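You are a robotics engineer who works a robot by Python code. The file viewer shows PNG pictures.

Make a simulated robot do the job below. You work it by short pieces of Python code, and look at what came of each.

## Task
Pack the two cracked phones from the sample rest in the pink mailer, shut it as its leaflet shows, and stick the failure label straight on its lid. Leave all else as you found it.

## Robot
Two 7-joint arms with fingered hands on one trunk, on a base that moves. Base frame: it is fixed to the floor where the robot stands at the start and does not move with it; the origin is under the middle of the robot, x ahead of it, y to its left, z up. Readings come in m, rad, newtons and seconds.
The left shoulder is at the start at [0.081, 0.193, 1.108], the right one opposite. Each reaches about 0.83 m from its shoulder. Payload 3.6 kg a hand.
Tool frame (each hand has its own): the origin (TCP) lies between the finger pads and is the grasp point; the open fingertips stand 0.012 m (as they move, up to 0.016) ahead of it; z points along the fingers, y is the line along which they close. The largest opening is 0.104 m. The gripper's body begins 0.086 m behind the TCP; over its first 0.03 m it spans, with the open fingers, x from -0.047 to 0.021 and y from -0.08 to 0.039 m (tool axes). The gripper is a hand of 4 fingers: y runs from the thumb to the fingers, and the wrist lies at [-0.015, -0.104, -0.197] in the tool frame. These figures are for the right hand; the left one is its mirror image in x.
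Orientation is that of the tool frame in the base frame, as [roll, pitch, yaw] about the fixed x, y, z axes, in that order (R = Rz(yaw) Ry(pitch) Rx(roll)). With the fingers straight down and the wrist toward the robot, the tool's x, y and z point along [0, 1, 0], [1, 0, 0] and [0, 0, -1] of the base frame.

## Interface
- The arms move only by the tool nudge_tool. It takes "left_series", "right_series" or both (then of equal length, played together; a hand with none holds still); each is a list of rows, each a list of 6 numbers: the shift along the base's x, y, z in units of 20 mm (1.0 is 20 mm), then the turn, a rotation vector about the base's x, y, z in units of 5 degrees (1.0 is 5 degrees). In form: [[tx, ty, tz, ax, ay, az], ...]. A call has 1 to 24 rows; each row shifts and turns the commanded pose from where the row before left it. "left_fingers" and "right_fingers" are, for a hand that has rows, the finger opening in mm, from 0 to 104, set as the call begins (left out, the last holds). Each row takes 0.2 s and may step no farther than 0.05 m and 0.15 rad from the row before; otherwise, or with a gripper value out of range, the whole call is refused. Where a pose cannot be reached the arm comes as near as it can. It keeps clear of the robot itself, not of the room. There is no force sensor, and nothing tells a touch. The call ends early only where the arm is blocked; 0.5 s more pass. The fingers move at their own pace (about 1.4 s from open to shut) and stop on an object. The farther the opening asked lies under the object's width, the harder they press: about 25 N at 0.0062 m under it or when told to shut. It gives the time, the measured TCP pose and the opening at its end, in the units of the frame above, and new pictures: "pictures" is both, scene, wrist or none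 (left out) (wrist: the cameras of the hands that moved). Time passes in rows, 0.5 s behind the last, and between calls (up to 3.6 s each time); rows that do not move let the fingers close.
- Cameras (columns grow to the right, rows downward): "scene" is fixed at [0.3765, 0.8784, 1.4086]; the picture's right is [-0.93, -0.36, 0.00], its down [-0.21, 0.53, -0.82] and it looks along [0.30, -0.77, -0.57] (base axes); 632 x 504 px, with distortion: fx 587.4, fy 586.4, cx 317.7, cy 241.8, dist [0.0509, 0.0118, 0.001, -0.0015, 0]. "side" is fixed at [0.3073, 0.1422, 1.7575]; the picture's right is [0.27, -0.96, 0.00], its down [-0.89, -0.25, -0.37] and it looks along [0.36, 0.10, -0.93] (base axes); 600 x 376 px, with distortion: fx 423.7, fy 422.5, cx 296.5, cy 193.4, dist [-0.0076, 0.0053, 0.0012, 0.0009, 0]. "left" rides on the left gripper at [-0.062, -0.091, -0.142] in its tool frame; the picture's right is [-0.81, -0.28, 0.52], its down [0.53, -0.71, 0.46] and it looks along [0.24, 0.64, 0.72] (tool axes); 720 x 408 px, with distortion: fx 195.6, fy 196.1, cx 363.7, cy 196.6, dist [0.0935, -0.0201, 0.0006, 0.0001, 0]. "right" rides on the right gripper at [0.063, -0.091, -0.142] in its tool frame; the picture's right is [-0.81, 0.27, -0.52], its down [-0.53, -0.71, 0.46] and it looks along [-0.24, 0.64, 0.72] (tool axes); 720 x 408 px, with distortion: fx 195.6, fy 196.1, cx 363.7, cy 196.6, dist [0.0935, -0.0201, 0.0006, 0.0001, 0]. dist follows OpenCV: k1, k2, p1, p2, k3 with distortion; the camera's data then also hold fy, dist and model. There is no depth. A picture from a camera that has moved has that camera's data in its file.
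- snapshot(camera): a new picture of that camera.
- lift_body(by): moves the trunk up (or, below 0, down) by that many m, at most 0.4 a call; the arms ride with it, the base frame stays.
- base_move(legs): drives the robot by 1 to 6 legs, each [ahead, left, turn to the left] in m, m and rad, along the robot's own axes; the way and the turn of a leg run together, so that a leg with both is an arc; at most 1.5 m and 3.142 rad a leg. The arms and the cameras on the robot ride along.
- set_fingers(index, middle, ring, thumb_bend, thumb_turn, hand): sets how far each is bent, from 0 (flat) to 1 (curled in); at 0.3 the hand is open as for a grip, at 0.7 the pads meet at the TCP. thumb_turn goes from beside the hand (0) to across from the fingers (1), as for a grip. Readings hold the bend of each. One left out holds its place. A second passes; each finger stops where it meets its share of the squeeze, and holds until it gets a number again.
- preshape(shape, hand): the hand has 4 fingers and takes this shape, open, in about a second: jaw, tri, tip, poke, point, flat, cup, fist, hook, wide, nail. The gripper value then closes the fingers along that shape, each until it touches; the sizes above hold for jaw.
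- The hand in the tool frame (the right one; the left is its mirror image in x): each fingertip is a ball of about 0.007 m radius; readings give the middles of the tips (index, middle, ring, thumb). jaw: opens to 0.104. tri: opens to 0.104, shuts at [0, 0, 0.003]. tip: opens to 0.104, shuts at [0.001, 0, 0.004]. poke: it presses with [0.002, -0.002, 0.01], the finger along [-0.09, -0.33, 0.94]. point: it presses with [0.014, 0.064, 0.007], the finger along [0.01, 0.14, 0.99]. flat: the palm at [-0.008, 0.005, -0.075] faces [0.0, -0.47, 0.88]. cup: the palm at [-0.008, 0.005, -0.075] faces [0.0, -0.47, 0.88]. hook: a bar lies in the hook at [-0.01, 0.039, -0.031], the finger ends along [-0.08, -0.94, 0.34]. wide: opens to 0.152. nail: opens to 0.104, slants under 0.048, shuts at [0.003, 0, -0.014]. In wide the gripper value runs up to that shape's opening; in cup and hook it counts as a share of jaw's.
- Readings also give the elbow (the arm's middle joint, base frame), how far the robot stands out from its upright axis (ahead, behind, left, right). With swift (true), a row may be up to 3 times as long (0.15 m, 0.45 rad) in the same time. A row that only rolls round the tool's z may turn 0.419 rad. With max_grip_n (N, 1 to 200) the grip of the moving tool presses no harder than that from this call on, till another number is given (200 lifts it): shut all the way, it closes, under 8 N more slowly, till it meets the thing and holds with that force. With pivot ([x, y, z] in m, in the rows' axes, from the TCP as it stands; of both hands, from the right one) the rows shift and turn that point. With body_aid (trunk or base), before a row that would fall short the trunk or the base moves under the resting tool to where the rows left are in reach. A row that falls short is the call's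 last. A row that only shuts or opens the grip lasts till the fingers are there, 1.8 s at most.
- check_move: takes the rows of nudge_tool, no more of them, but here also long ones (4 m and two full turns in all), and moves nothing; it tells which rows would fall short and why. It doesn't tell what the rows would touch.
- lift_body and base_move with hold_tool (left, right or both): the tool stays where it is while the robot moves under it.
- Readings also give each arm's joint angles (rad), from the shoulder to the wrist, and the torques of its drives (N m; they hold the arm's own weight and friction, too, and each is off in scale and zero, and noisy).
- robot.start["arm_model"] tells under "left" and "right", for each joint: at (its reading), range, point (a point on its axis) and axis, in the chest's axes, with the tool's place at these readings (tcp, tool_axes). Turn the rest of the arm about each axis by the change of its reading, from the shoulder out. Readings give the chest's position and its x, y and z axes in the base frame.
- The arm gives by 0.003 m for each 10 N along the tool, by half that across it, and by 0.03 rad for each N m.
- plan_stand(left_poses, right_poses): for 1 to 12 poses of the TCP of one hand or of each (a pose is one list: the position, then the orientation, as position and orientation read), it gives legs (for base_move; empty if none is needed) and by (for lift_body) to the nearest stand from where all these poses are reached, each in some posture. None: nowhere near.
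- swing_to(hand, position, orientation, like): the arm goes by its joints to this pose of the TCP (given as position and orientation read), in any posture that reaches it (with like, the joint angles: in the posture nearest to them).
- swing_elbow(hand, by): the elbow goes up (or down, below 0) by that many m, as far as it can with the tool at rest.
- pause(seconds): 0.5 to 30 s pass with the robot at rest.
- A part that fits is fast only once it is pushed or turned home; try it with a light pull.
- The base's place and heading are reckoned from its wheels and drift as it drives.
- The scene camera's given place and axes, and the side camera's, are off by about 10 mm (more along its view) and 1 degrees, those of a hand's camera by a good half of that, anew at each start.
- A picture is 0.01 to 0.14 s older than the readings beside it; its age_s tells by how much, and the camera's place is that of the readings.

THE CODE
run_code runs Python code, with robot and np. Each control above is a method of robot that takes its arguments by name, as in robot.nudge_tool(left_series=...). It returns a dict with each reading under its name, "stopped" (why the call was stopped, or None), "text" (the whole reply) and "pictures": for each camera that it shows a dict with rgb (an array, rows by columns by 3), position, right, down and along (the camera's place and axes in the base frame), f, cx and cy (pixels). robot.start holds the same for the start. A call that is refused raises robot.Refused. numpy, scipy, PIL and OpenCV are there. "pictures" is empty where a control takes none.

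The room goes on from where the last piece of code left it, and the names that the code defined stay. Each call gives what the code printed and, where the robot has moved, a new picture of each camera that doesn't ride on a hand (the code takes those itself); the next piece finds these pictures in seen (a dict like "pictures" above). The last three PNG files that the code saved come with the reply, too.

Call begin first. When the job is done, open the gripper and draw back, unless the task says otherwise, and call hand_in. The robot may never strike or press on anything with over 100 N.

Request:
begin()

```text
The code runs in /workdir/runs/start0.
t: 0.0
left_position: [0.303, 0.4511, 1.0386]
left_orientation: [-3.141, 0.001, 1.57]
left_grip_width: 0.1039
left_shape: jaw
left_bend: [0.3, 0.3, 0.3, 0.3, 0.97]
left_fingertips: [[-0.006, 0.0584, 0.003], [0.0107, 0.0589, 0.0046], [0.0286, 0.06, 0.0], [0.0002, -0.0589, 0.0024]]
left_joint angles: [-0.164, 1.103, 1.56, 2.203, 1.599, -1.759, 0.166]
left_joint torques: [1.62, 9.06, 4.7, -0.48, -0.09, 0.62, 0.09]
left_elbow: [0.007, 0.4836, 1.0213]
right_position: [0.3541, 0.0345, 1.0886]
right_orientation: [3.141, -0.001, 1.572]
right_grip_width: 0.1035
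right_shape: jaw
right_bend: [0.3, 0.3, 0.3, 0.3, 0.97]
right_fingertips: [[0.0064, 0.0578, 0.0028], [-0.011, 0.0589, 0.0042], [-0.0281, 0.0597, 0.0003], [0.0003, -0.0591, 0.0016]]
right_joint angles: [2.48, 0.229, -1.164, 2.203, -1.62, 2.011, -1.239]
right_joint torques: [8.84, 2.18, 4.54, -1.97, -0.48, 0.24, 0.11]
right_elbow: [0.3689, -0.2381, 1.2254]
trunk travel left (down, up): [-0.34, 0.197]
robot x, y, heading: [0.0006, 0.0032, -0.004]
stands out: [0.445, 0.276, 0.556, 0.31]
chest position: [0.064, 0.0002, 1.1178]
chest axes: [[0.8461, 0.0, -0.533], [0.0, 1.0, 0.0], [0.533, 0.0, 0.8461]]
at 0 s; pictures: scene, side
```

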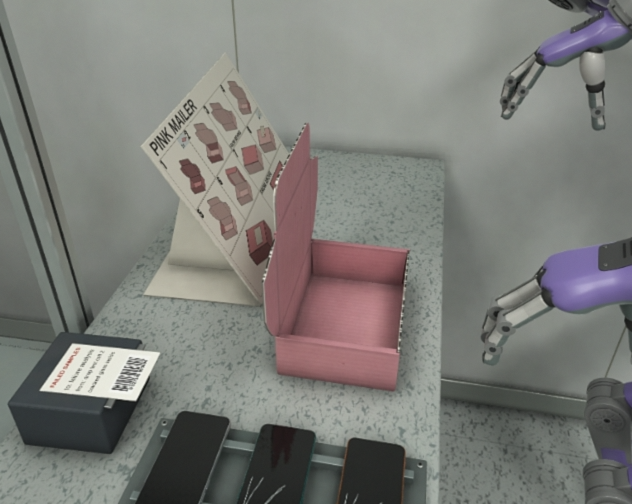

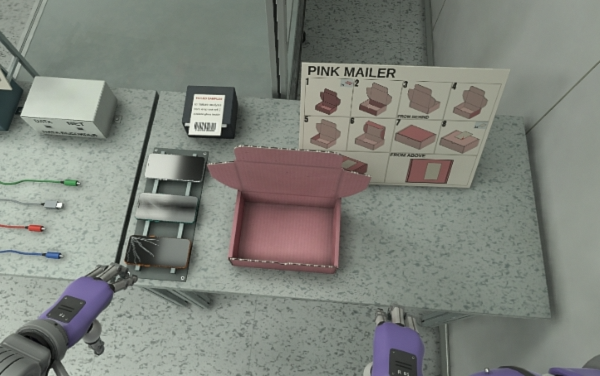

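```python
from PIL import Image
import cv2, json
print(robot.start.keys())
print(robot.start['arm_model'])
def save(p,name,scale=1,crop=None):
    im=p['rgb'] if isinstance(p,dict) else p
    if crop: im=im[crop[1]:crop[3],crop[0]:crop[2]]
    im=cv2.resize(np.ascontiguousarray(im),None,fx=scale,fy=scale,interpolation=cv2.INTER_CUBIC)
    Image.fromarray(im).save(name)
P0=robot.start['pictures']
for k,v in P0.items(): print(k,{a:b for a,b in v.items() if a!='rgb'})
save(P0['side'],'a.png',5,(290,50,520,200))
l=robot.snapshot(camera='left'); r=robot.snapshot(camera='right')
print(l['text'])
save(l['pictures']['left'],'b.png',2); save(r['pictures']['right'],'c.png',2)
```

```text
dict_keys(['stopped', 'text', 't', 'left_position', 'left_orientation', 'left_grip_width', 'left_shape', 'left_bend', 'left_fingertips', 'left_joint angles', 'left_joint torques', 'left_elbow', 'right_position', 'right_orientation', 'right_grip_width', 'right_shape', 'right_bend', 'right_fingertips', 'right_joint angles', 'right_joint torques', 'right_elbow', 'trunk travel left (down, up)', 'robot x, y, heading', 'stands out', 'chest position', 'chest axes', 'pictures', 'arm_model'])
{'left': {'at': [-0.16319, 1.10235, 1.56032, 2.20261, 1.59785, -1.75929, 0.16633], 'range': [[-1.15192, 2.96706], [-0.40143, 2.56563], [-2.56563, 2.56563], [0.03491, 2.51327], [-2.86234, 2.86234], [-2.00713, 2.00713], [-3.00197, 3.00197]], 'point': [[0.02, 0.1246, 0.0], [0.02, 0.1926, 0.0], [0.0131, 0.2761, -0.0417], [0.0016, 0.4842, -0.1134], [0.0181, 0.4979, -0.0191], [0.0512, 0.4661, 0.1712], [0.1026, 0.4661, 0.1517]], 'axis': [[0.0, -1.0, 0.0], [0.9867, 0.0, -0.1625], [0.0734, -0.8922, 0.4455], [0.9851, -0.0047, -0.1718], [-0.1687, 0.1626, -0.9722], [-0.0592, -0.9862, -0.1546], [-0.9349, 0.0005, 0.355]], 'slides':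 [False, False, False, False, False, False, False], 'tcp': [0.2447, 0.451, 0.06], 'tool_axes': [[0.0005, 1.0, -0.0001], [0.8461, -0.0003, 0.533], [0.533, -0.0004, -0.8461]]}, 'right': {'at': [2.48064, 0.22846, -1.16448, 2.20191, -1.61932, 2.00992, -1.23849], 'range': [[-1.15192, 2.96706], [-0.40143, 2.56563], [-2.56563, 2.56563], [0.03491, 2.51327], [-2.86234, 2.86234], [-2.00713, 2.00713], [-3.00197, 3.00197]], 'point': [[0.02, -0.1246, 0.0], [0.02, -0.1926, 0.0], [0.076, -0.2138, 0.072], [0.2012, -0.2372, 0.2518], [0.1659, -0.1483, 0.2653], [0.0676, 0.0194, 0.2408], [0.1191, 0.0194, 0.2213]], 'axis': [[0.0, -1.0, 0.0], [0.7894, 0.0, -0.6139], [0.5979, -0.2265, 0.7689], [-0.7801, -0.385, 0.4932], [-0.5016, 0.856, -0.1252], [-0.3357, -0.3259, -0.8838], [0.9349, -0.0008, -0.3548]], 'slides': [False, False, False, False, False, False, False], 'tcp': [0.2612, 0.0342, 0.1296], 'tool_axes': [[0.0008, 1.0, 0.0001], [0.846, -0.0007, 0.5331], [0.5331, -0.0004, -0.846]]}}
scene {'position': array([0.3765, 0.8784, 1.4086]), 'right': array([-0.9332, -0.3595,  0.    ]), 'down': array([-0.2052,  0.5327, -0.8211]), 'along': array([ 0.2951, -0.7662, -0.5708]), 'f': 587.4, 'cx': 317.7, 'cy': 241.8, 'fy': 586.4, 'dist': array([ 0.0509,  0.0118,  0.001 , -0.0015,  0.    ]), 'model': 'radial', 'age_s': 0.112}
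right {'position': array([0.2625, 0.0967, 1.2311]), 'right': array([ 0.2756, -0.8104,  0.5171]), 'down': array([-0.7143, -0.5326, -0.454 ]), 'along': array([ 0.6433, -0.2443, -0.7256]), 'f': 195.6, 'cx': 363.7, 'cy': 196.6, 'fy': 196.1, 'dist': array([ 0.0935, -0.0201,  0.0006,  0.0001,  0.    ]), 'model': 'radial', 'age_s': 0.04}
left {'position': array([0.2114, 0.3903, 1.1815]), 'right': array([-0.2745, -0.8107, -0.5171]), 'down': array([-0.7143,  0.5319, -0.4548]), 'along': array([ 0.6438,  0.2445, -0.725 ]), 'f': 195.6, 'cx': 363.7, 'cy': 196.6, 'fy': 196.1, 'dist': array([ 0.0935, -0.0201,  0.0006,  0.0001,  0.    ]), 'model': 'radial', 'age_s': 0.041}
side {'position': array([0.3073, 0.1422, 1.7575]), 'right': array([ 0.2731, -0.962 ,  0.    ]), 'down': array([-0.8926, -0.2534, -0.3729]), 'along': array([ 0.3587,  0.1019, -0.9279]), 'f': 423.7, 'cx': 296.5, 'cy': 193.4, 'fy': 422.5, 'dist': array([-0.0076,  0.0053,  0.0012,  0.0009,  0.    ]), 'model': 'radial', 'age_s': 0.091}
taken
at 0 s; pictures: a.png, b.png, c.png
```

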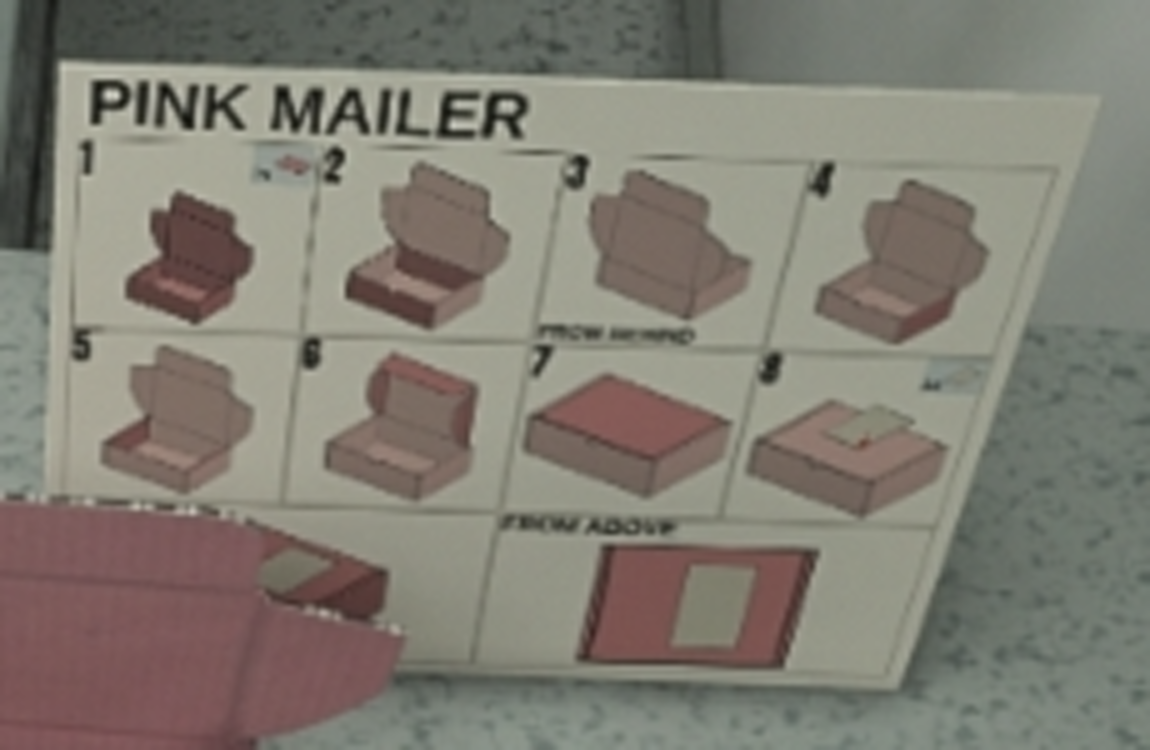

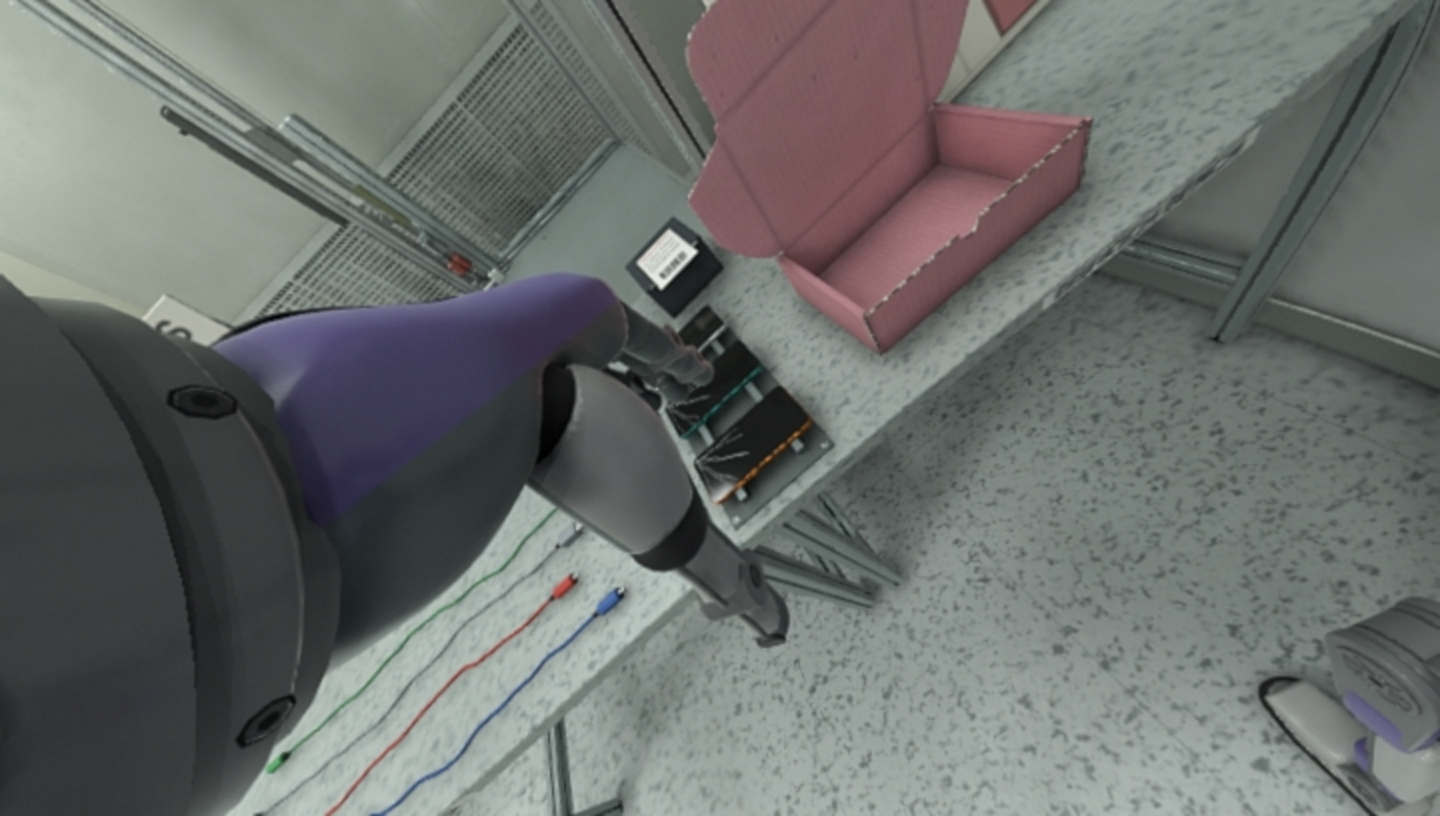

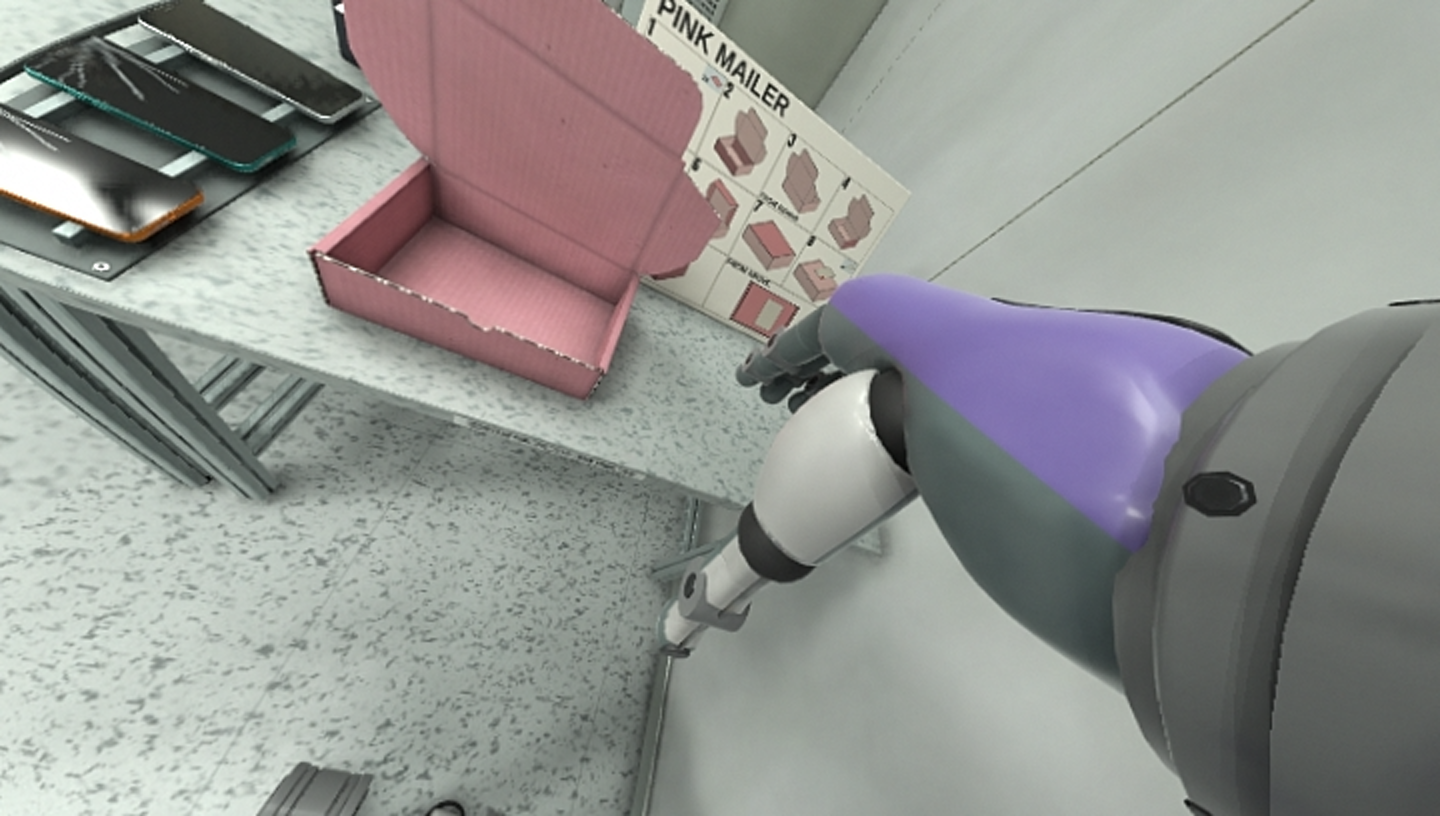

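```python
save(P0['scene'],'a.png',3,(130,40,430,400))
save(P0['side'],'b.png',5,(110,70,390,300))
save(P0['scene'],'c.png',3,(0,300,460,504))
```

```text
at 0 s; pictures: a.png, b.png, c.png
```

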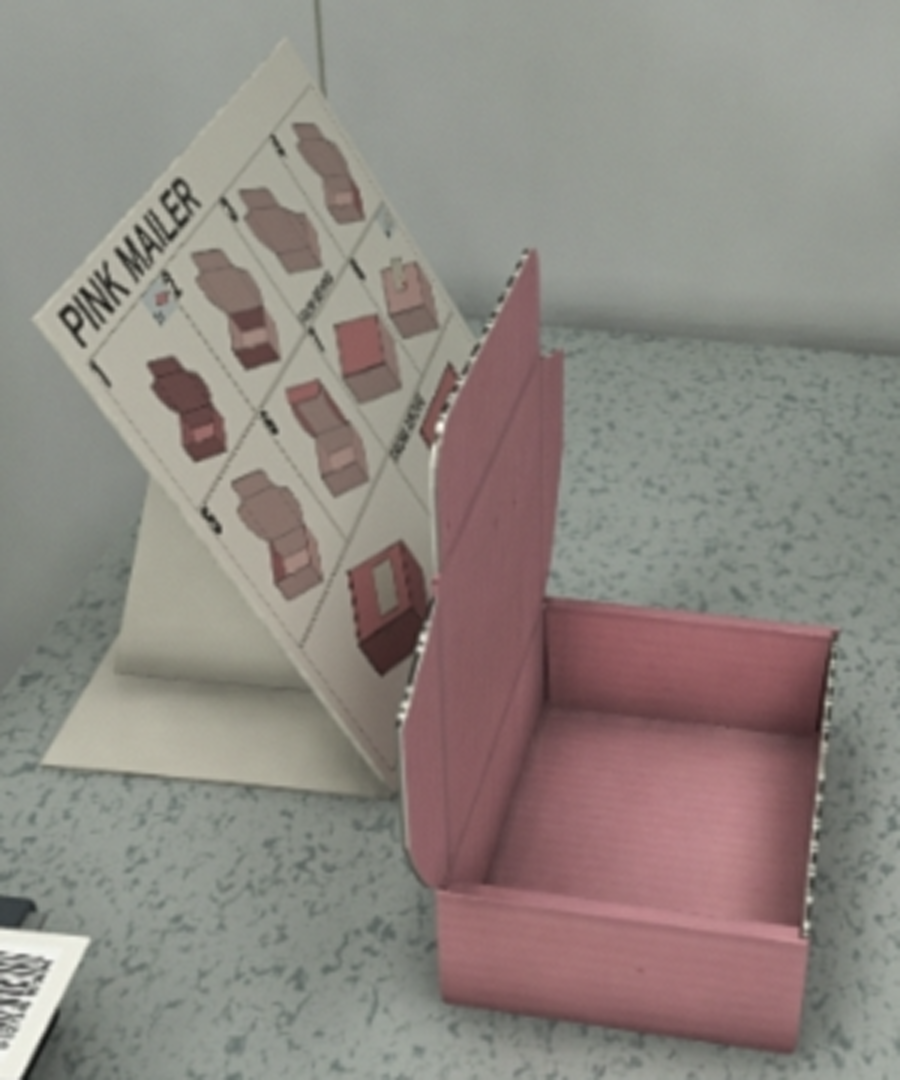

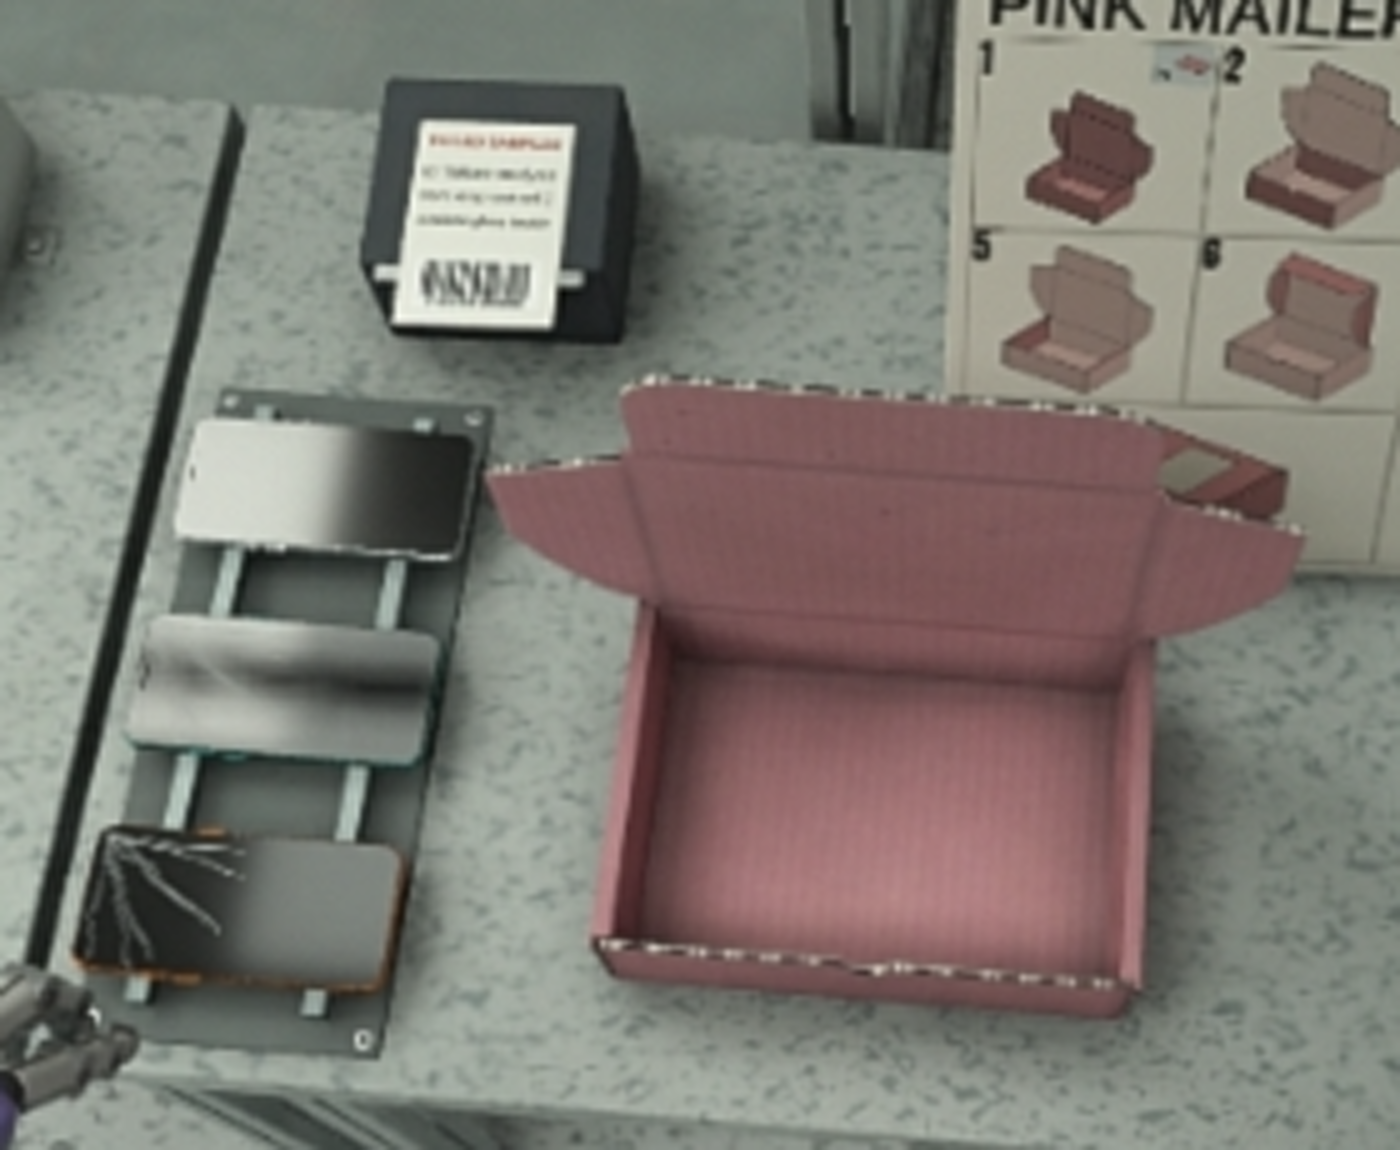

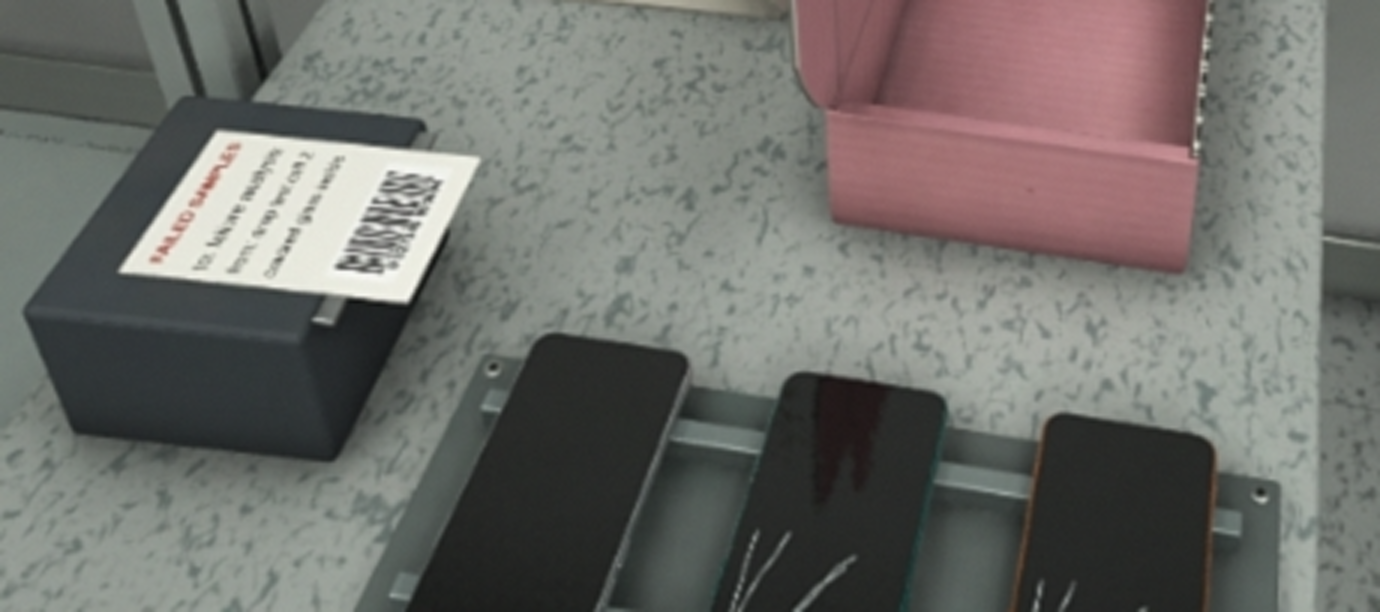

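```python
from scipy.spatial.transform import Rotation as Rot
from scipy.optimize import least_squares
np.set_printoptions(precision=4,suppress=True,linewidth=160)
def camR(c):
    R=np.array([c['right'],c['down'],c['along']],float)
    u,_,vt=np.linalg.svd(R); return u@vt
def Kof(c): return np.array([[c['f'],0,c['cx']],[0,c.get('fy',c['f']),c['cy']],[0,0,1.]])
def ray(c,uv):
    p=cv2.undistortPointsIter(np.array([[uv]],float),Kof(c),np.array(c['dist'],float),None,None,(cv2.TERM_CRITERIA_COUNT|cv2.TERM_CRITERIA_EPS,100,1e-9))[0,0]
    d=camR(c).T@np.array([p[0],p[1],1.]); return np.array(c['position'],float),d/np.linalg.norm(d)
def proj(c,X):
    X=np.atleast_2d(np.array(X,float)); Y=(X-c['position'])@camR(c).T
    return cv2.projectPoints(Y,np.zeros(3),np.zeros(3),Kof(c),np.array(c['dist'],float))[0][:,0]
def onz(c,uv,z):
    o,d=ray(c,uv); return o+d*(z-o[2])/d[2]
def tri(obs):
    A=np.zeros((3,3));b=np.zeros(3);rs=[ray(c,uv) for c,uv in obs]
    for o,d in rs:
        M=np.eye(3)-np.outer(d,d);A+=M;b+=M@o
    X=np.linalg.solve(A,b)
    return X,np.array([np.linalg.norm(np.cross(X-o,d)) for o,d in rs])
def px(xy,s,off=(0,0)): return ((xy[0]+.5)/s-.5+off[0],(xy[1]+.5)/s-.5+off[1])
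S1=lambda *p:('scene',px(p,3,(130,40))); S2=lambda *p:('scene',px(p,3,(0,300))); D=lambda *p:('side',px(p,5,(110,70)))
Lc=lambda *p:('left',px(p,2)); Rc=lambda *p:('right',px(p,2))
C0=dict(scene=P0['scene'],side=P0['side'],left=l['pictures']['left'],right=r['pictures']['right'])
pts0={
'FLt':[S1(806,938),D(597,940),Lc(867,316),Rc(311,252)],
'FRt':[S1(836,632),D(1140,988),Lc(1091,120),Rc(604,373)],
'BLt':[S1(440,888),D(643,600),Lc(779,257),Rc(428,157)],
'BRt':[S1(546,598),D(1153,640),Lc(935,102),Rc(641,275)],
'FLb':[S1(795,1050),D(612,978),Lc(882,353),Rc(329,305)],
'FRb':[D(1122,1016),Lc(1080,186),Rc(587,398)],
'BRin':[S1(548,705),D(1118,692),Lc(940,164),Rc(615,303)],
'lidL':[S1(438,580),D(622,457),Lc(717,124)],
'lidR':[S1(541,354),D(1163,493),Rc(684,158)],
'earL':[S1(402,718),D(488,470),Lc(690,198)],
'earR':[S1(563,353),D(1305,532),Rc(722,218)],
'screwFR':[S2(1260,494),D(363,1040),Lc(825,446),Rc(100,267)],
'screwBR':[S2(492,369),D(473,417),Rc(368,101)],
'labFR':[S2(481,157),D(553,329),Lc(698,252)],
'labFL':[S2(409,303),D(393,323),Lc(663,290)],
'labBL':[S2(118,271),D(421,121),Lc(637,261)],
'labBR':[S2(216,130),D(576,125),Lc(670,228)],
'leafTL':[S1(33,318),('side',px((60,61),5,(290,50)))],
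'leafTR':[S1(284,38),('side',px((1101,97),5,(290,50))),Rc(911,192)],
}
for k,v in pts0.items():
    print(k,*tri([(C0[n],uv) for n,uv in v]))
```

```text
FLt [0.4706 0.3399 0.8678] [0.0042 0.0021 0.0055 0.0049]
FRt [0.5154 0.1118 0.8664] [0.0055 0.0027 0.0072 0.002 ]
BLt [0.6272 0.3712 0.8696] [0.0032 0.0038 0.0031 0.0014]
BRt [0.6697 0.1448 0.8717] [0.0055 0.0037 0.0069 0.0006]
FLb [0.4701 0.3411 0.8   ] [0.0044 0.003  0.0067 0.0036]
FRb [0.511  0.1141 0.8127] [0.001  0.0024 0.0023]
BRin [0.6644 0.1545 0.8056] [0.0047 0.0027 0.0048 0.0023]
lidL [0.6265 0.359  1.0255] [0.0041 0.0044 0.0048]
lidR [0.6669 0.1563 1.0228] [0.0043 0.0036 0.0051]
earL [0.6174 0.4154 0.9983] [0.0024 0.0033 0.0023]
earR [0.6791 0.0972 0.9933] [0.0042 0.0019 0.0043]
screwFR [0.4116 0.4415 0.7997] [0.0049 0.0027 0.0033 0.0052]
screwBR [0.7204 0.504  0.8031] [0.0051 0.0026 0.0041]
labFR [0.7464 0.457  0.8751] [0.0026 0.0041 0.0018]
labFL [0.7289 0.5311 0.8735] [0.0028 0.0032 0.0004]
labBL [0.8383 0.5584 0.8783] [0.0028 0.0037 0.0013]
labBR [0.8572 0.4837 0.8769] [0.0024 0.0031 0.0011]
leafTL [0.8573 0.2877 1.0619] [0.0008 0.0008]
leafTR [ 0.9513 -0.117   1.0644] [0.003  0.0019 0.0028]
at 0 s; pictures: none, as the robot has not moved
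```

```python
import time
ST=dict(robot.start)
def upd(res):
    for k,v in res.items():
        if k not in('pictures','text'): ST[k]=v
    return res
def pose(h): return np.array(ST[h+'_position'],float),Rot.from_euler('xyz',ST[h+'_orientation']).as_matrix()
CMD={h:pose(h) for h in('left','right')}
def sync(h=None):
    for k in ([h] if h else ['left','right']): CMD[k]=pose(k)
R0=np.array([[0,1,0],[1,0,0],[0,0,-1.]])
def Rx(a): return Rot.from_euler('x',a,degrees=True).as_matrix()
def Ry(a): return Rot.from_euler('y',a,degrees=True).as_matrix()
def Rz(a): return Rot.from_euler('z',a,degrees=True).as_matrix()
def eul(R): return Rot.from_matrix(R).as_euler('xyz').tolist()
def seg(p0,Ra,p1,Rb,step=0.03,rstep=7,n=None):
    rv=Rot.from_matrix(Rb@Ra.T).as_rotvec()
    if n is None: n=max(1,int(np.ceil(np.linalg.norm(p1-p0)/step-1e-6)),int(np.ceil(np.degrees(np.linalg.norm(rv))/rstep-1e-6)))
    return [(p0+(p1-p0)*i/n,Rot.from_rotvec(rv*i/n).as_matrix()@Ra) for i in range(1,n+1)]
def torows(p,R,path):
    rows=[]
    for q,Q in path:
        rows.append(list(map(float,np.r_[(q-p)/0.02,np.degrees(Rot.from_matrix(Q@R.T).as_rotvec())/5]))); p,R=q,Q
    return rows
def dense(h,wps,step=0.03,rstep=7):
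    p,R=CMD[h];out=[]
    for q,Q in wps:
        q=np.array(q,float); Q=R if Q is None else Q
        out+=seg(p,R,q,Q,step,rstep);p,R=q,Q
    return out
def err(h):
    p,R=pose(h);return (p-CMD[h][0])*1000,np.degrees(Rot.from_matrix(R@CMD[h][1].T).as_rotvec())
def play(paths,fingers=None,verbose=True,**kw):
    n=max(len(v) for v in paths.values())
    paths={h:list(v)+[v[-1]]*(n-len(v)) for h,v in paths.items()}
    for i in range(0,n,24):
        a={}
        for h,v in paths.items():
            a[h+'_series']=torows(*CMD[h],v[i:i+24])
            if fingers and h in fingers and i==0: a[h+'_fingers']=fingers[h]
        res=upd(robot.nudge_tool(**a,**kw))
        for h,v in paths.items(): CMD[h]=v[i:i+24][-1]
        if res['stopped']:
            print('STOPPED',res['stopped']); print(res['text'][:600])
            for h in paths: print(h,'err',*err(h)); sync(h)
            raise RuntimeError('stopped')
    if verbose:
        for h in paths: print(h,'t',ST['t'],'p',np.array(ST[h+'_position']),'err',*[np.round(e,1) for e in err(h)],'w',ST[h+'_grip_width'])
    return res
def go(h,p,R=None,f=None,step=0.03,rstep=7,**kw):
    return play({h:dense(h,[(p,R)],step,rstep)},None if f is None else {h:f},**kw)
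def grip(h,f,**kw): return play({h:[CMD[h]]},{h:f},**kw)
def chk(h,wps):
    path=[(np.array(q,float),Q) for q,Q in wps]
    res=robot.check_move(**{h+'_series':torows(*CMD[h],path)}); return res['text']
SHOTS=[]
def shot(cam):
    c=dict(robot.snapshot(camera=cam)['pictures'][cam]); c['name']=cam
    if cam in('left','right'): c['tp'],c['tR']=pose(cam)
    SHOTS.append(c); return c
for h in('left','right'):
    C0[h]=dict(C0[h]); C0[h]['name']=h; C0[h]['tp'],C0[h]['tR']=pose(h); SHOTS.append(C0[h])
TH=11.3; RB=Rz(TH)@R0
for h,ps in [('left',[[.45,.51,.825],[.56,.53,.825],[.57,.24,.815],[.65,.26,1.08],[.65,.42,.98]]),('right',[[.57,.24,.815],[.65,.26,1.08],[.71,.1,.98],[.56,.53,.825]])]:
    for p in ps: print(h,p,chk(h,[(p,RB)]))
```

```text
left [0.45, 0.51, 0.825] every row is in reach
left fingertips at the last pose, as now bent (base frame): [[0.508, 0.515, 0.822], [0.505, 0.532, 0.821], [0.503, 0.549, 0.825], [0.392, 0.498, 0.823]]
left [0.56, 0.53, 0.825] every row is in reach
left fingertips at the last pose, as now bent (base frame): [[0.618, 0.535, 0.822], [0.615, 0.552, 0.821], [0.613, 0.569, 0.825], [0.502, 0.518, 0.823]]
left [0.57, 0.24, 0.815] every row is in reach
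left fingertips at the last pose, as now bent (base frame): [[0.628, 0.245, 0.812], [0.625, 0.262, 0.811], [0.623, 0.279, 0.815], [0.512, 0.228, 0.813]]
left [0.65, 0.26, 1.08] every row is in reach
left fingertips at the last pose, as now bent (base frame): [[0.708, 0.265, 1.077], [0.705, 0.282, 1.076], [0.703, 0.299, 1.08], [0.592, 0.248, 1.078]]
left [0.65, 0.42, 0.98] every row is in reach
left fingertips at the last pose, as now bent (base frame): [[0.708, 0.425, 0.977], [0.705, 0.442, 0.976], [0.703, 0.459, 0.98], [0.592, 0.408, 0.978]]
right [0.57, 0.24, 0.815] every row is in reach
right fingertips at the last pose, as now bent (base frame): [[0.625, 0.257, 0.812], [0.63, 0.24, 0.811], [0.633, 0.224, 0.815], [0.512, 0.228, 0.813]]
right [0.65, 0.26, 1.08] right hand would fall short: row 1 (row 1: the arm would meet the robot's body; short by 0.073 m and 0.035 rad; no clear posture reaches the last pose from here; it does with the base 0.071 m ahead and 0.071 to the left; it does with the tool turned by [0.436, -0.297, 0.0] rad about the base axes; with body_aid the robot looks for a place from which the rows are in reach)
right fingertips at the last pose, as now bent (base frame): [[0.705, 0.277, 1.077], [0.71, 0.26, 1.076], [0.713, 0.244, 1.08], [0.592, 0.248, 1.078]]
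right [0.71, 0.1, 0.98] every row is in reach
right fingertips at the last pose, as now bent (base frame): [[0.765, 0.117, 0.977], [0.77, 0.1, 0.976], [0.773, 0.084, 0.98], [0.652, 0.088, 0.978]]
right [0.56, 0.53, 0.825] right hand would fall short: row 1 (row 1: the arm would meet the robot's body; short by 0.333 m and 0.122 rad; no clear posture reaches the last pose from here; it does with the base 0.0 m ahead and 0.3 to the left; with body_aid the robot looks for a place from which the rows are in reach)
right fingertips at the last pose, as now bent (base frame): [[0.615, 0.547, 0.822], [0.62, 0.53, 0.821], [0.623, 0.514, 0.825], [0.502, 0.518, 0.823]]
at 0 s; pictures: scene, side
```

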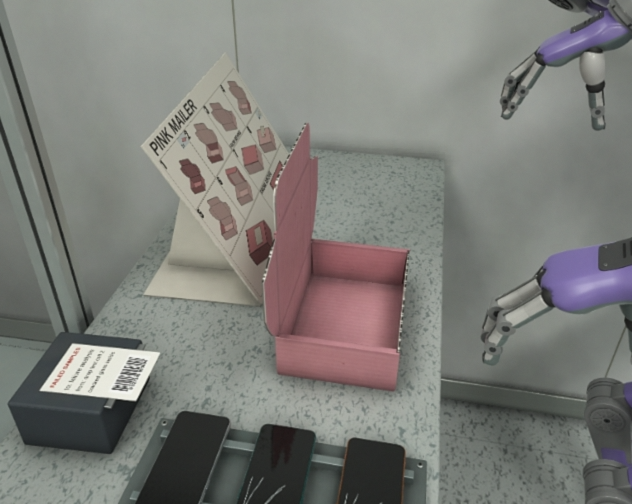

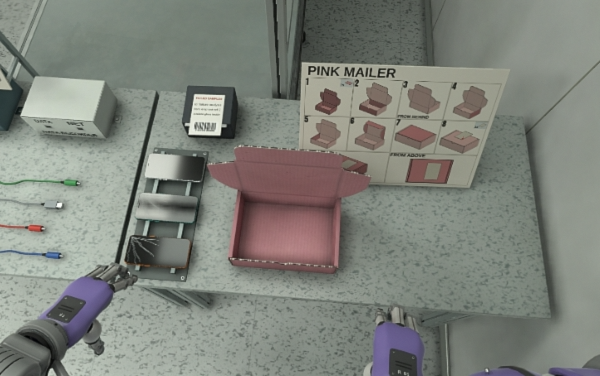

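```python
print(onz(C0['side'],(470,188),0.8))
wp=[([0.45,-0.04,1.03],RB),([0.60,-0.08,1.0],RB),([0.73,-0.09,0.99],Rz(25)@R0)]
print(chk('right',wp))
for i,(p,R) in enumerate(wp[:2]):
    go('right',p,R); c=shot('right'); save(c,'ab'[i]+'.png',2)
print(ST['right_joint angles'],ST['right_elbow'])
```

```text
[ 0.8074 -0.1574  0.8   ]
every row is in reach
right fingertips at the last pose, as now bent (base frame): [[0.78, -0.06, 0.987], [0.788, -0.075, 0.986], [0.795, -0.091, 0.99], [0.676, -0.115, 0.988]]
right t 1.5 p [ 0.451  -0.0402  1.0311] err [ 1.  -0.2  1.1] [-0.  -0.   0.1] w 0.1038
right t 3.2 p [ 0.5978 -0.0791  1.0026] err [-2.2  0.9  2.6] [-0.2 -0.  -0.2] w 0.1038
[2.297, 0.634, -1.487, 1.717, -1.923, 1.33, -2.215] [0.3452, -0.3541, 1.1507]
at 3 s; pictures: scene, side, a.png, b.png
```

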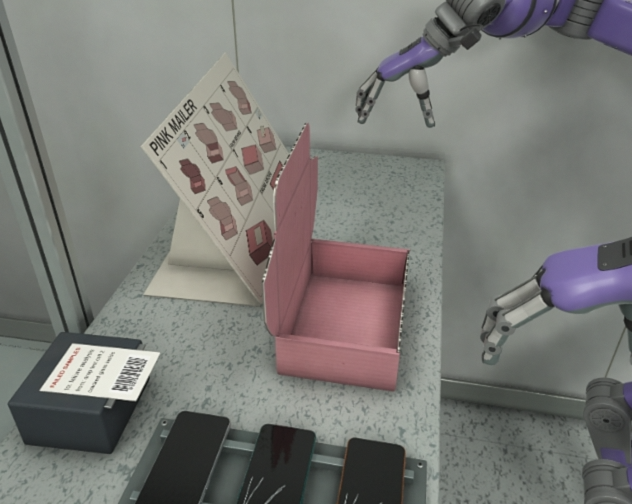

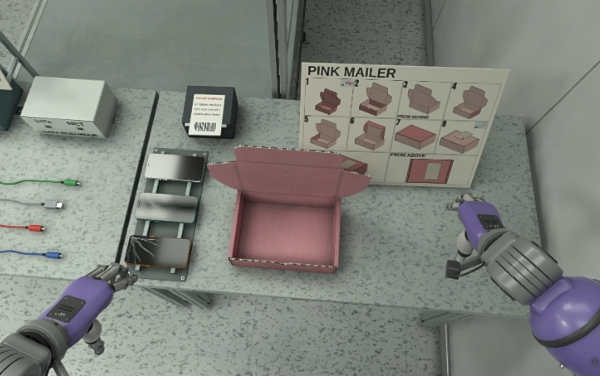

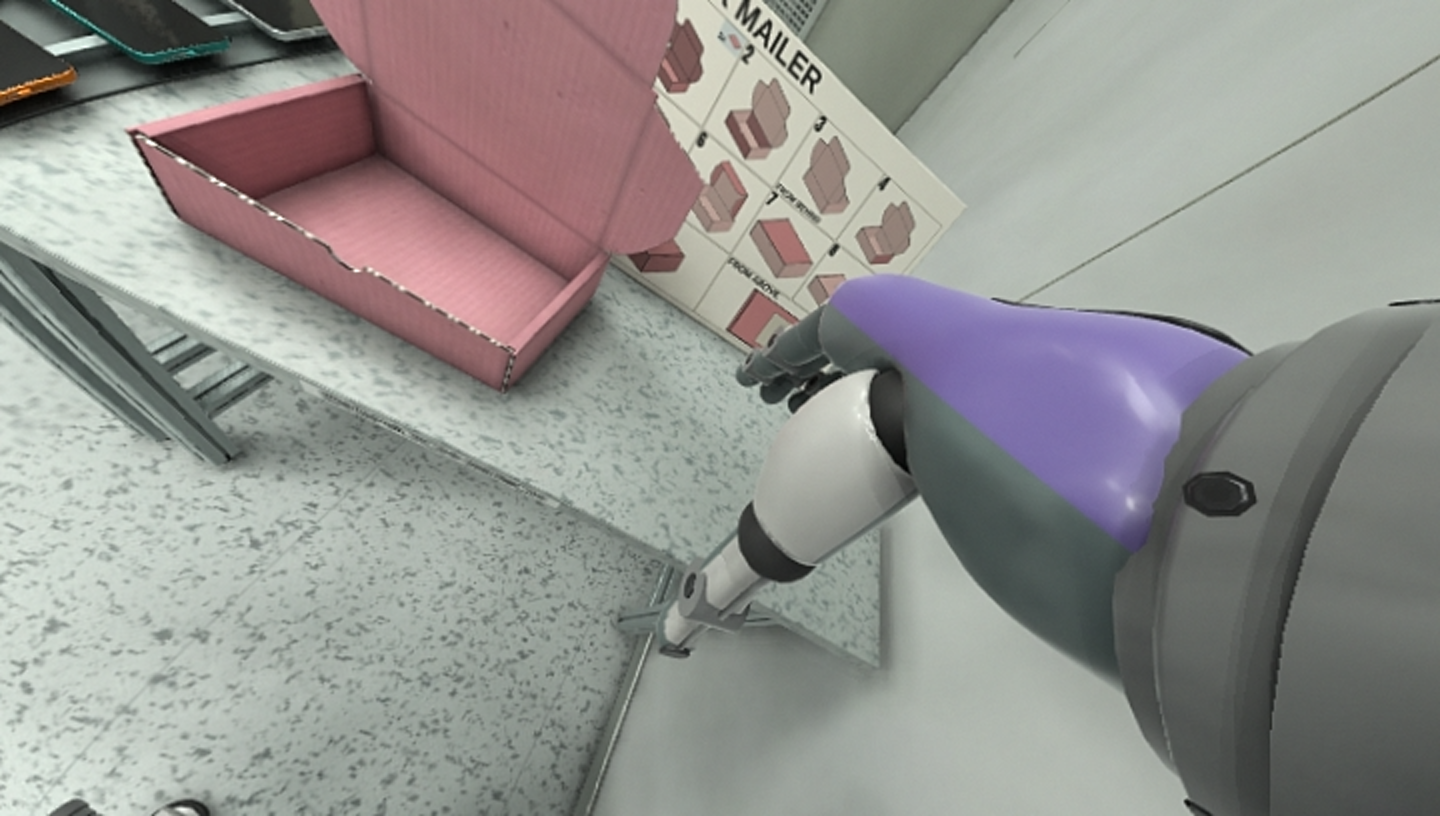

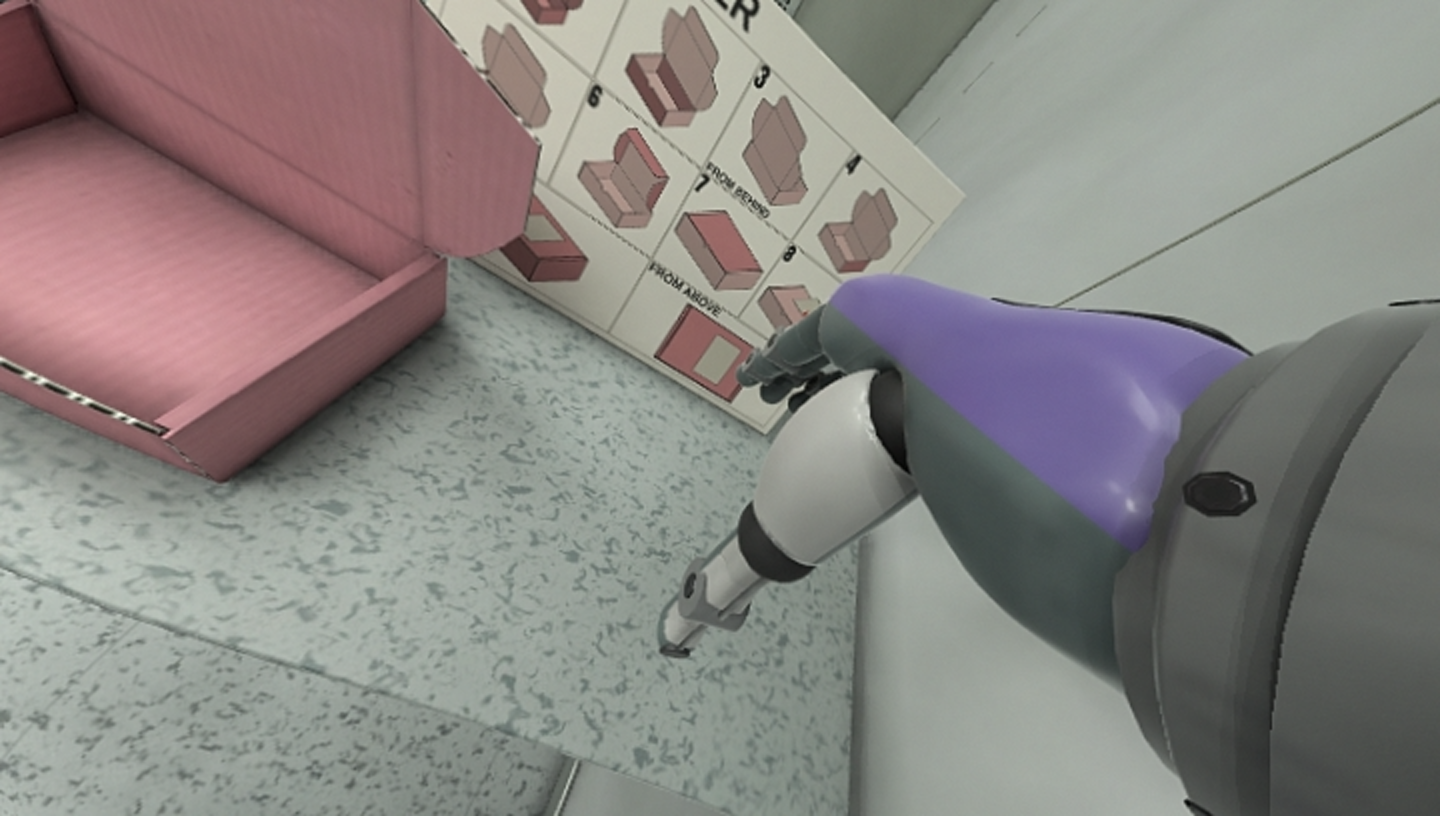

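```python
def rect(c,O,U,V,w,h,res=0.0005):
    us=np.arange(0,w,res);vs=np.arange(0,h,res)
    G=np.array(O)[None,None]+us[None,:,None]*np.array(U)[None,None]+vs[:,None,None]*np.array(V)[None,None]
    Y=(G-c['position'])@camR(c).T
    z=np.maximum(Y[...,2],1e-6);x=Y[...,0]/z;y=Y[...,1]/z;r2=x*x+y*y
    k1,k2,p1,p2,k3=c['dist'];f=1+k1*r2+k2*r2*r2
    xd=x*f+2*p1*x*y+p2*(r2+2*x*x);yd=y*f+p1*(r2+2*y*y)+2*p2*x*y
    mx=(xd*c['f']+c['cx']).astype(np.float32);my=(yd*c['fy']+c['cy']).astype(np.float32)
    bad=(r2>4.2)|(Y[...,2]<=0);mx[bad]=-10
    return cv2.remap(np.ascontiguousarray(c['rgb']),mx,my,cv2.INTER_CUBIC)
go('right',[0.76,-0.06,0.97],RB); c=shot('right'); save(c,'a.png',2)
TL=np.array([0.8573,0.2877,1.0619]);TR=np.array([0.9513,-0.117,1.0644]);BRl=np.array([0.8074,-0.1574,0.8])
U=(TR-TL)/np.linalg.norm(TR-TL);V=BRl-TR;V-=U*(V@U);V/=np.linalg.norm(V)
save(rect(c,TL-0.01*U-0.01*V,U,V,0.44,0.33,0.0003),'b.png')
```

```text
right t 4.9 p [ 0.76   -0.0597  0.973 ] err [0.  0.3 3. ] [-0.1  0.1 -0.2] w 0.1038
at 5 s; pictures: scene, side, a.png, b.png
```

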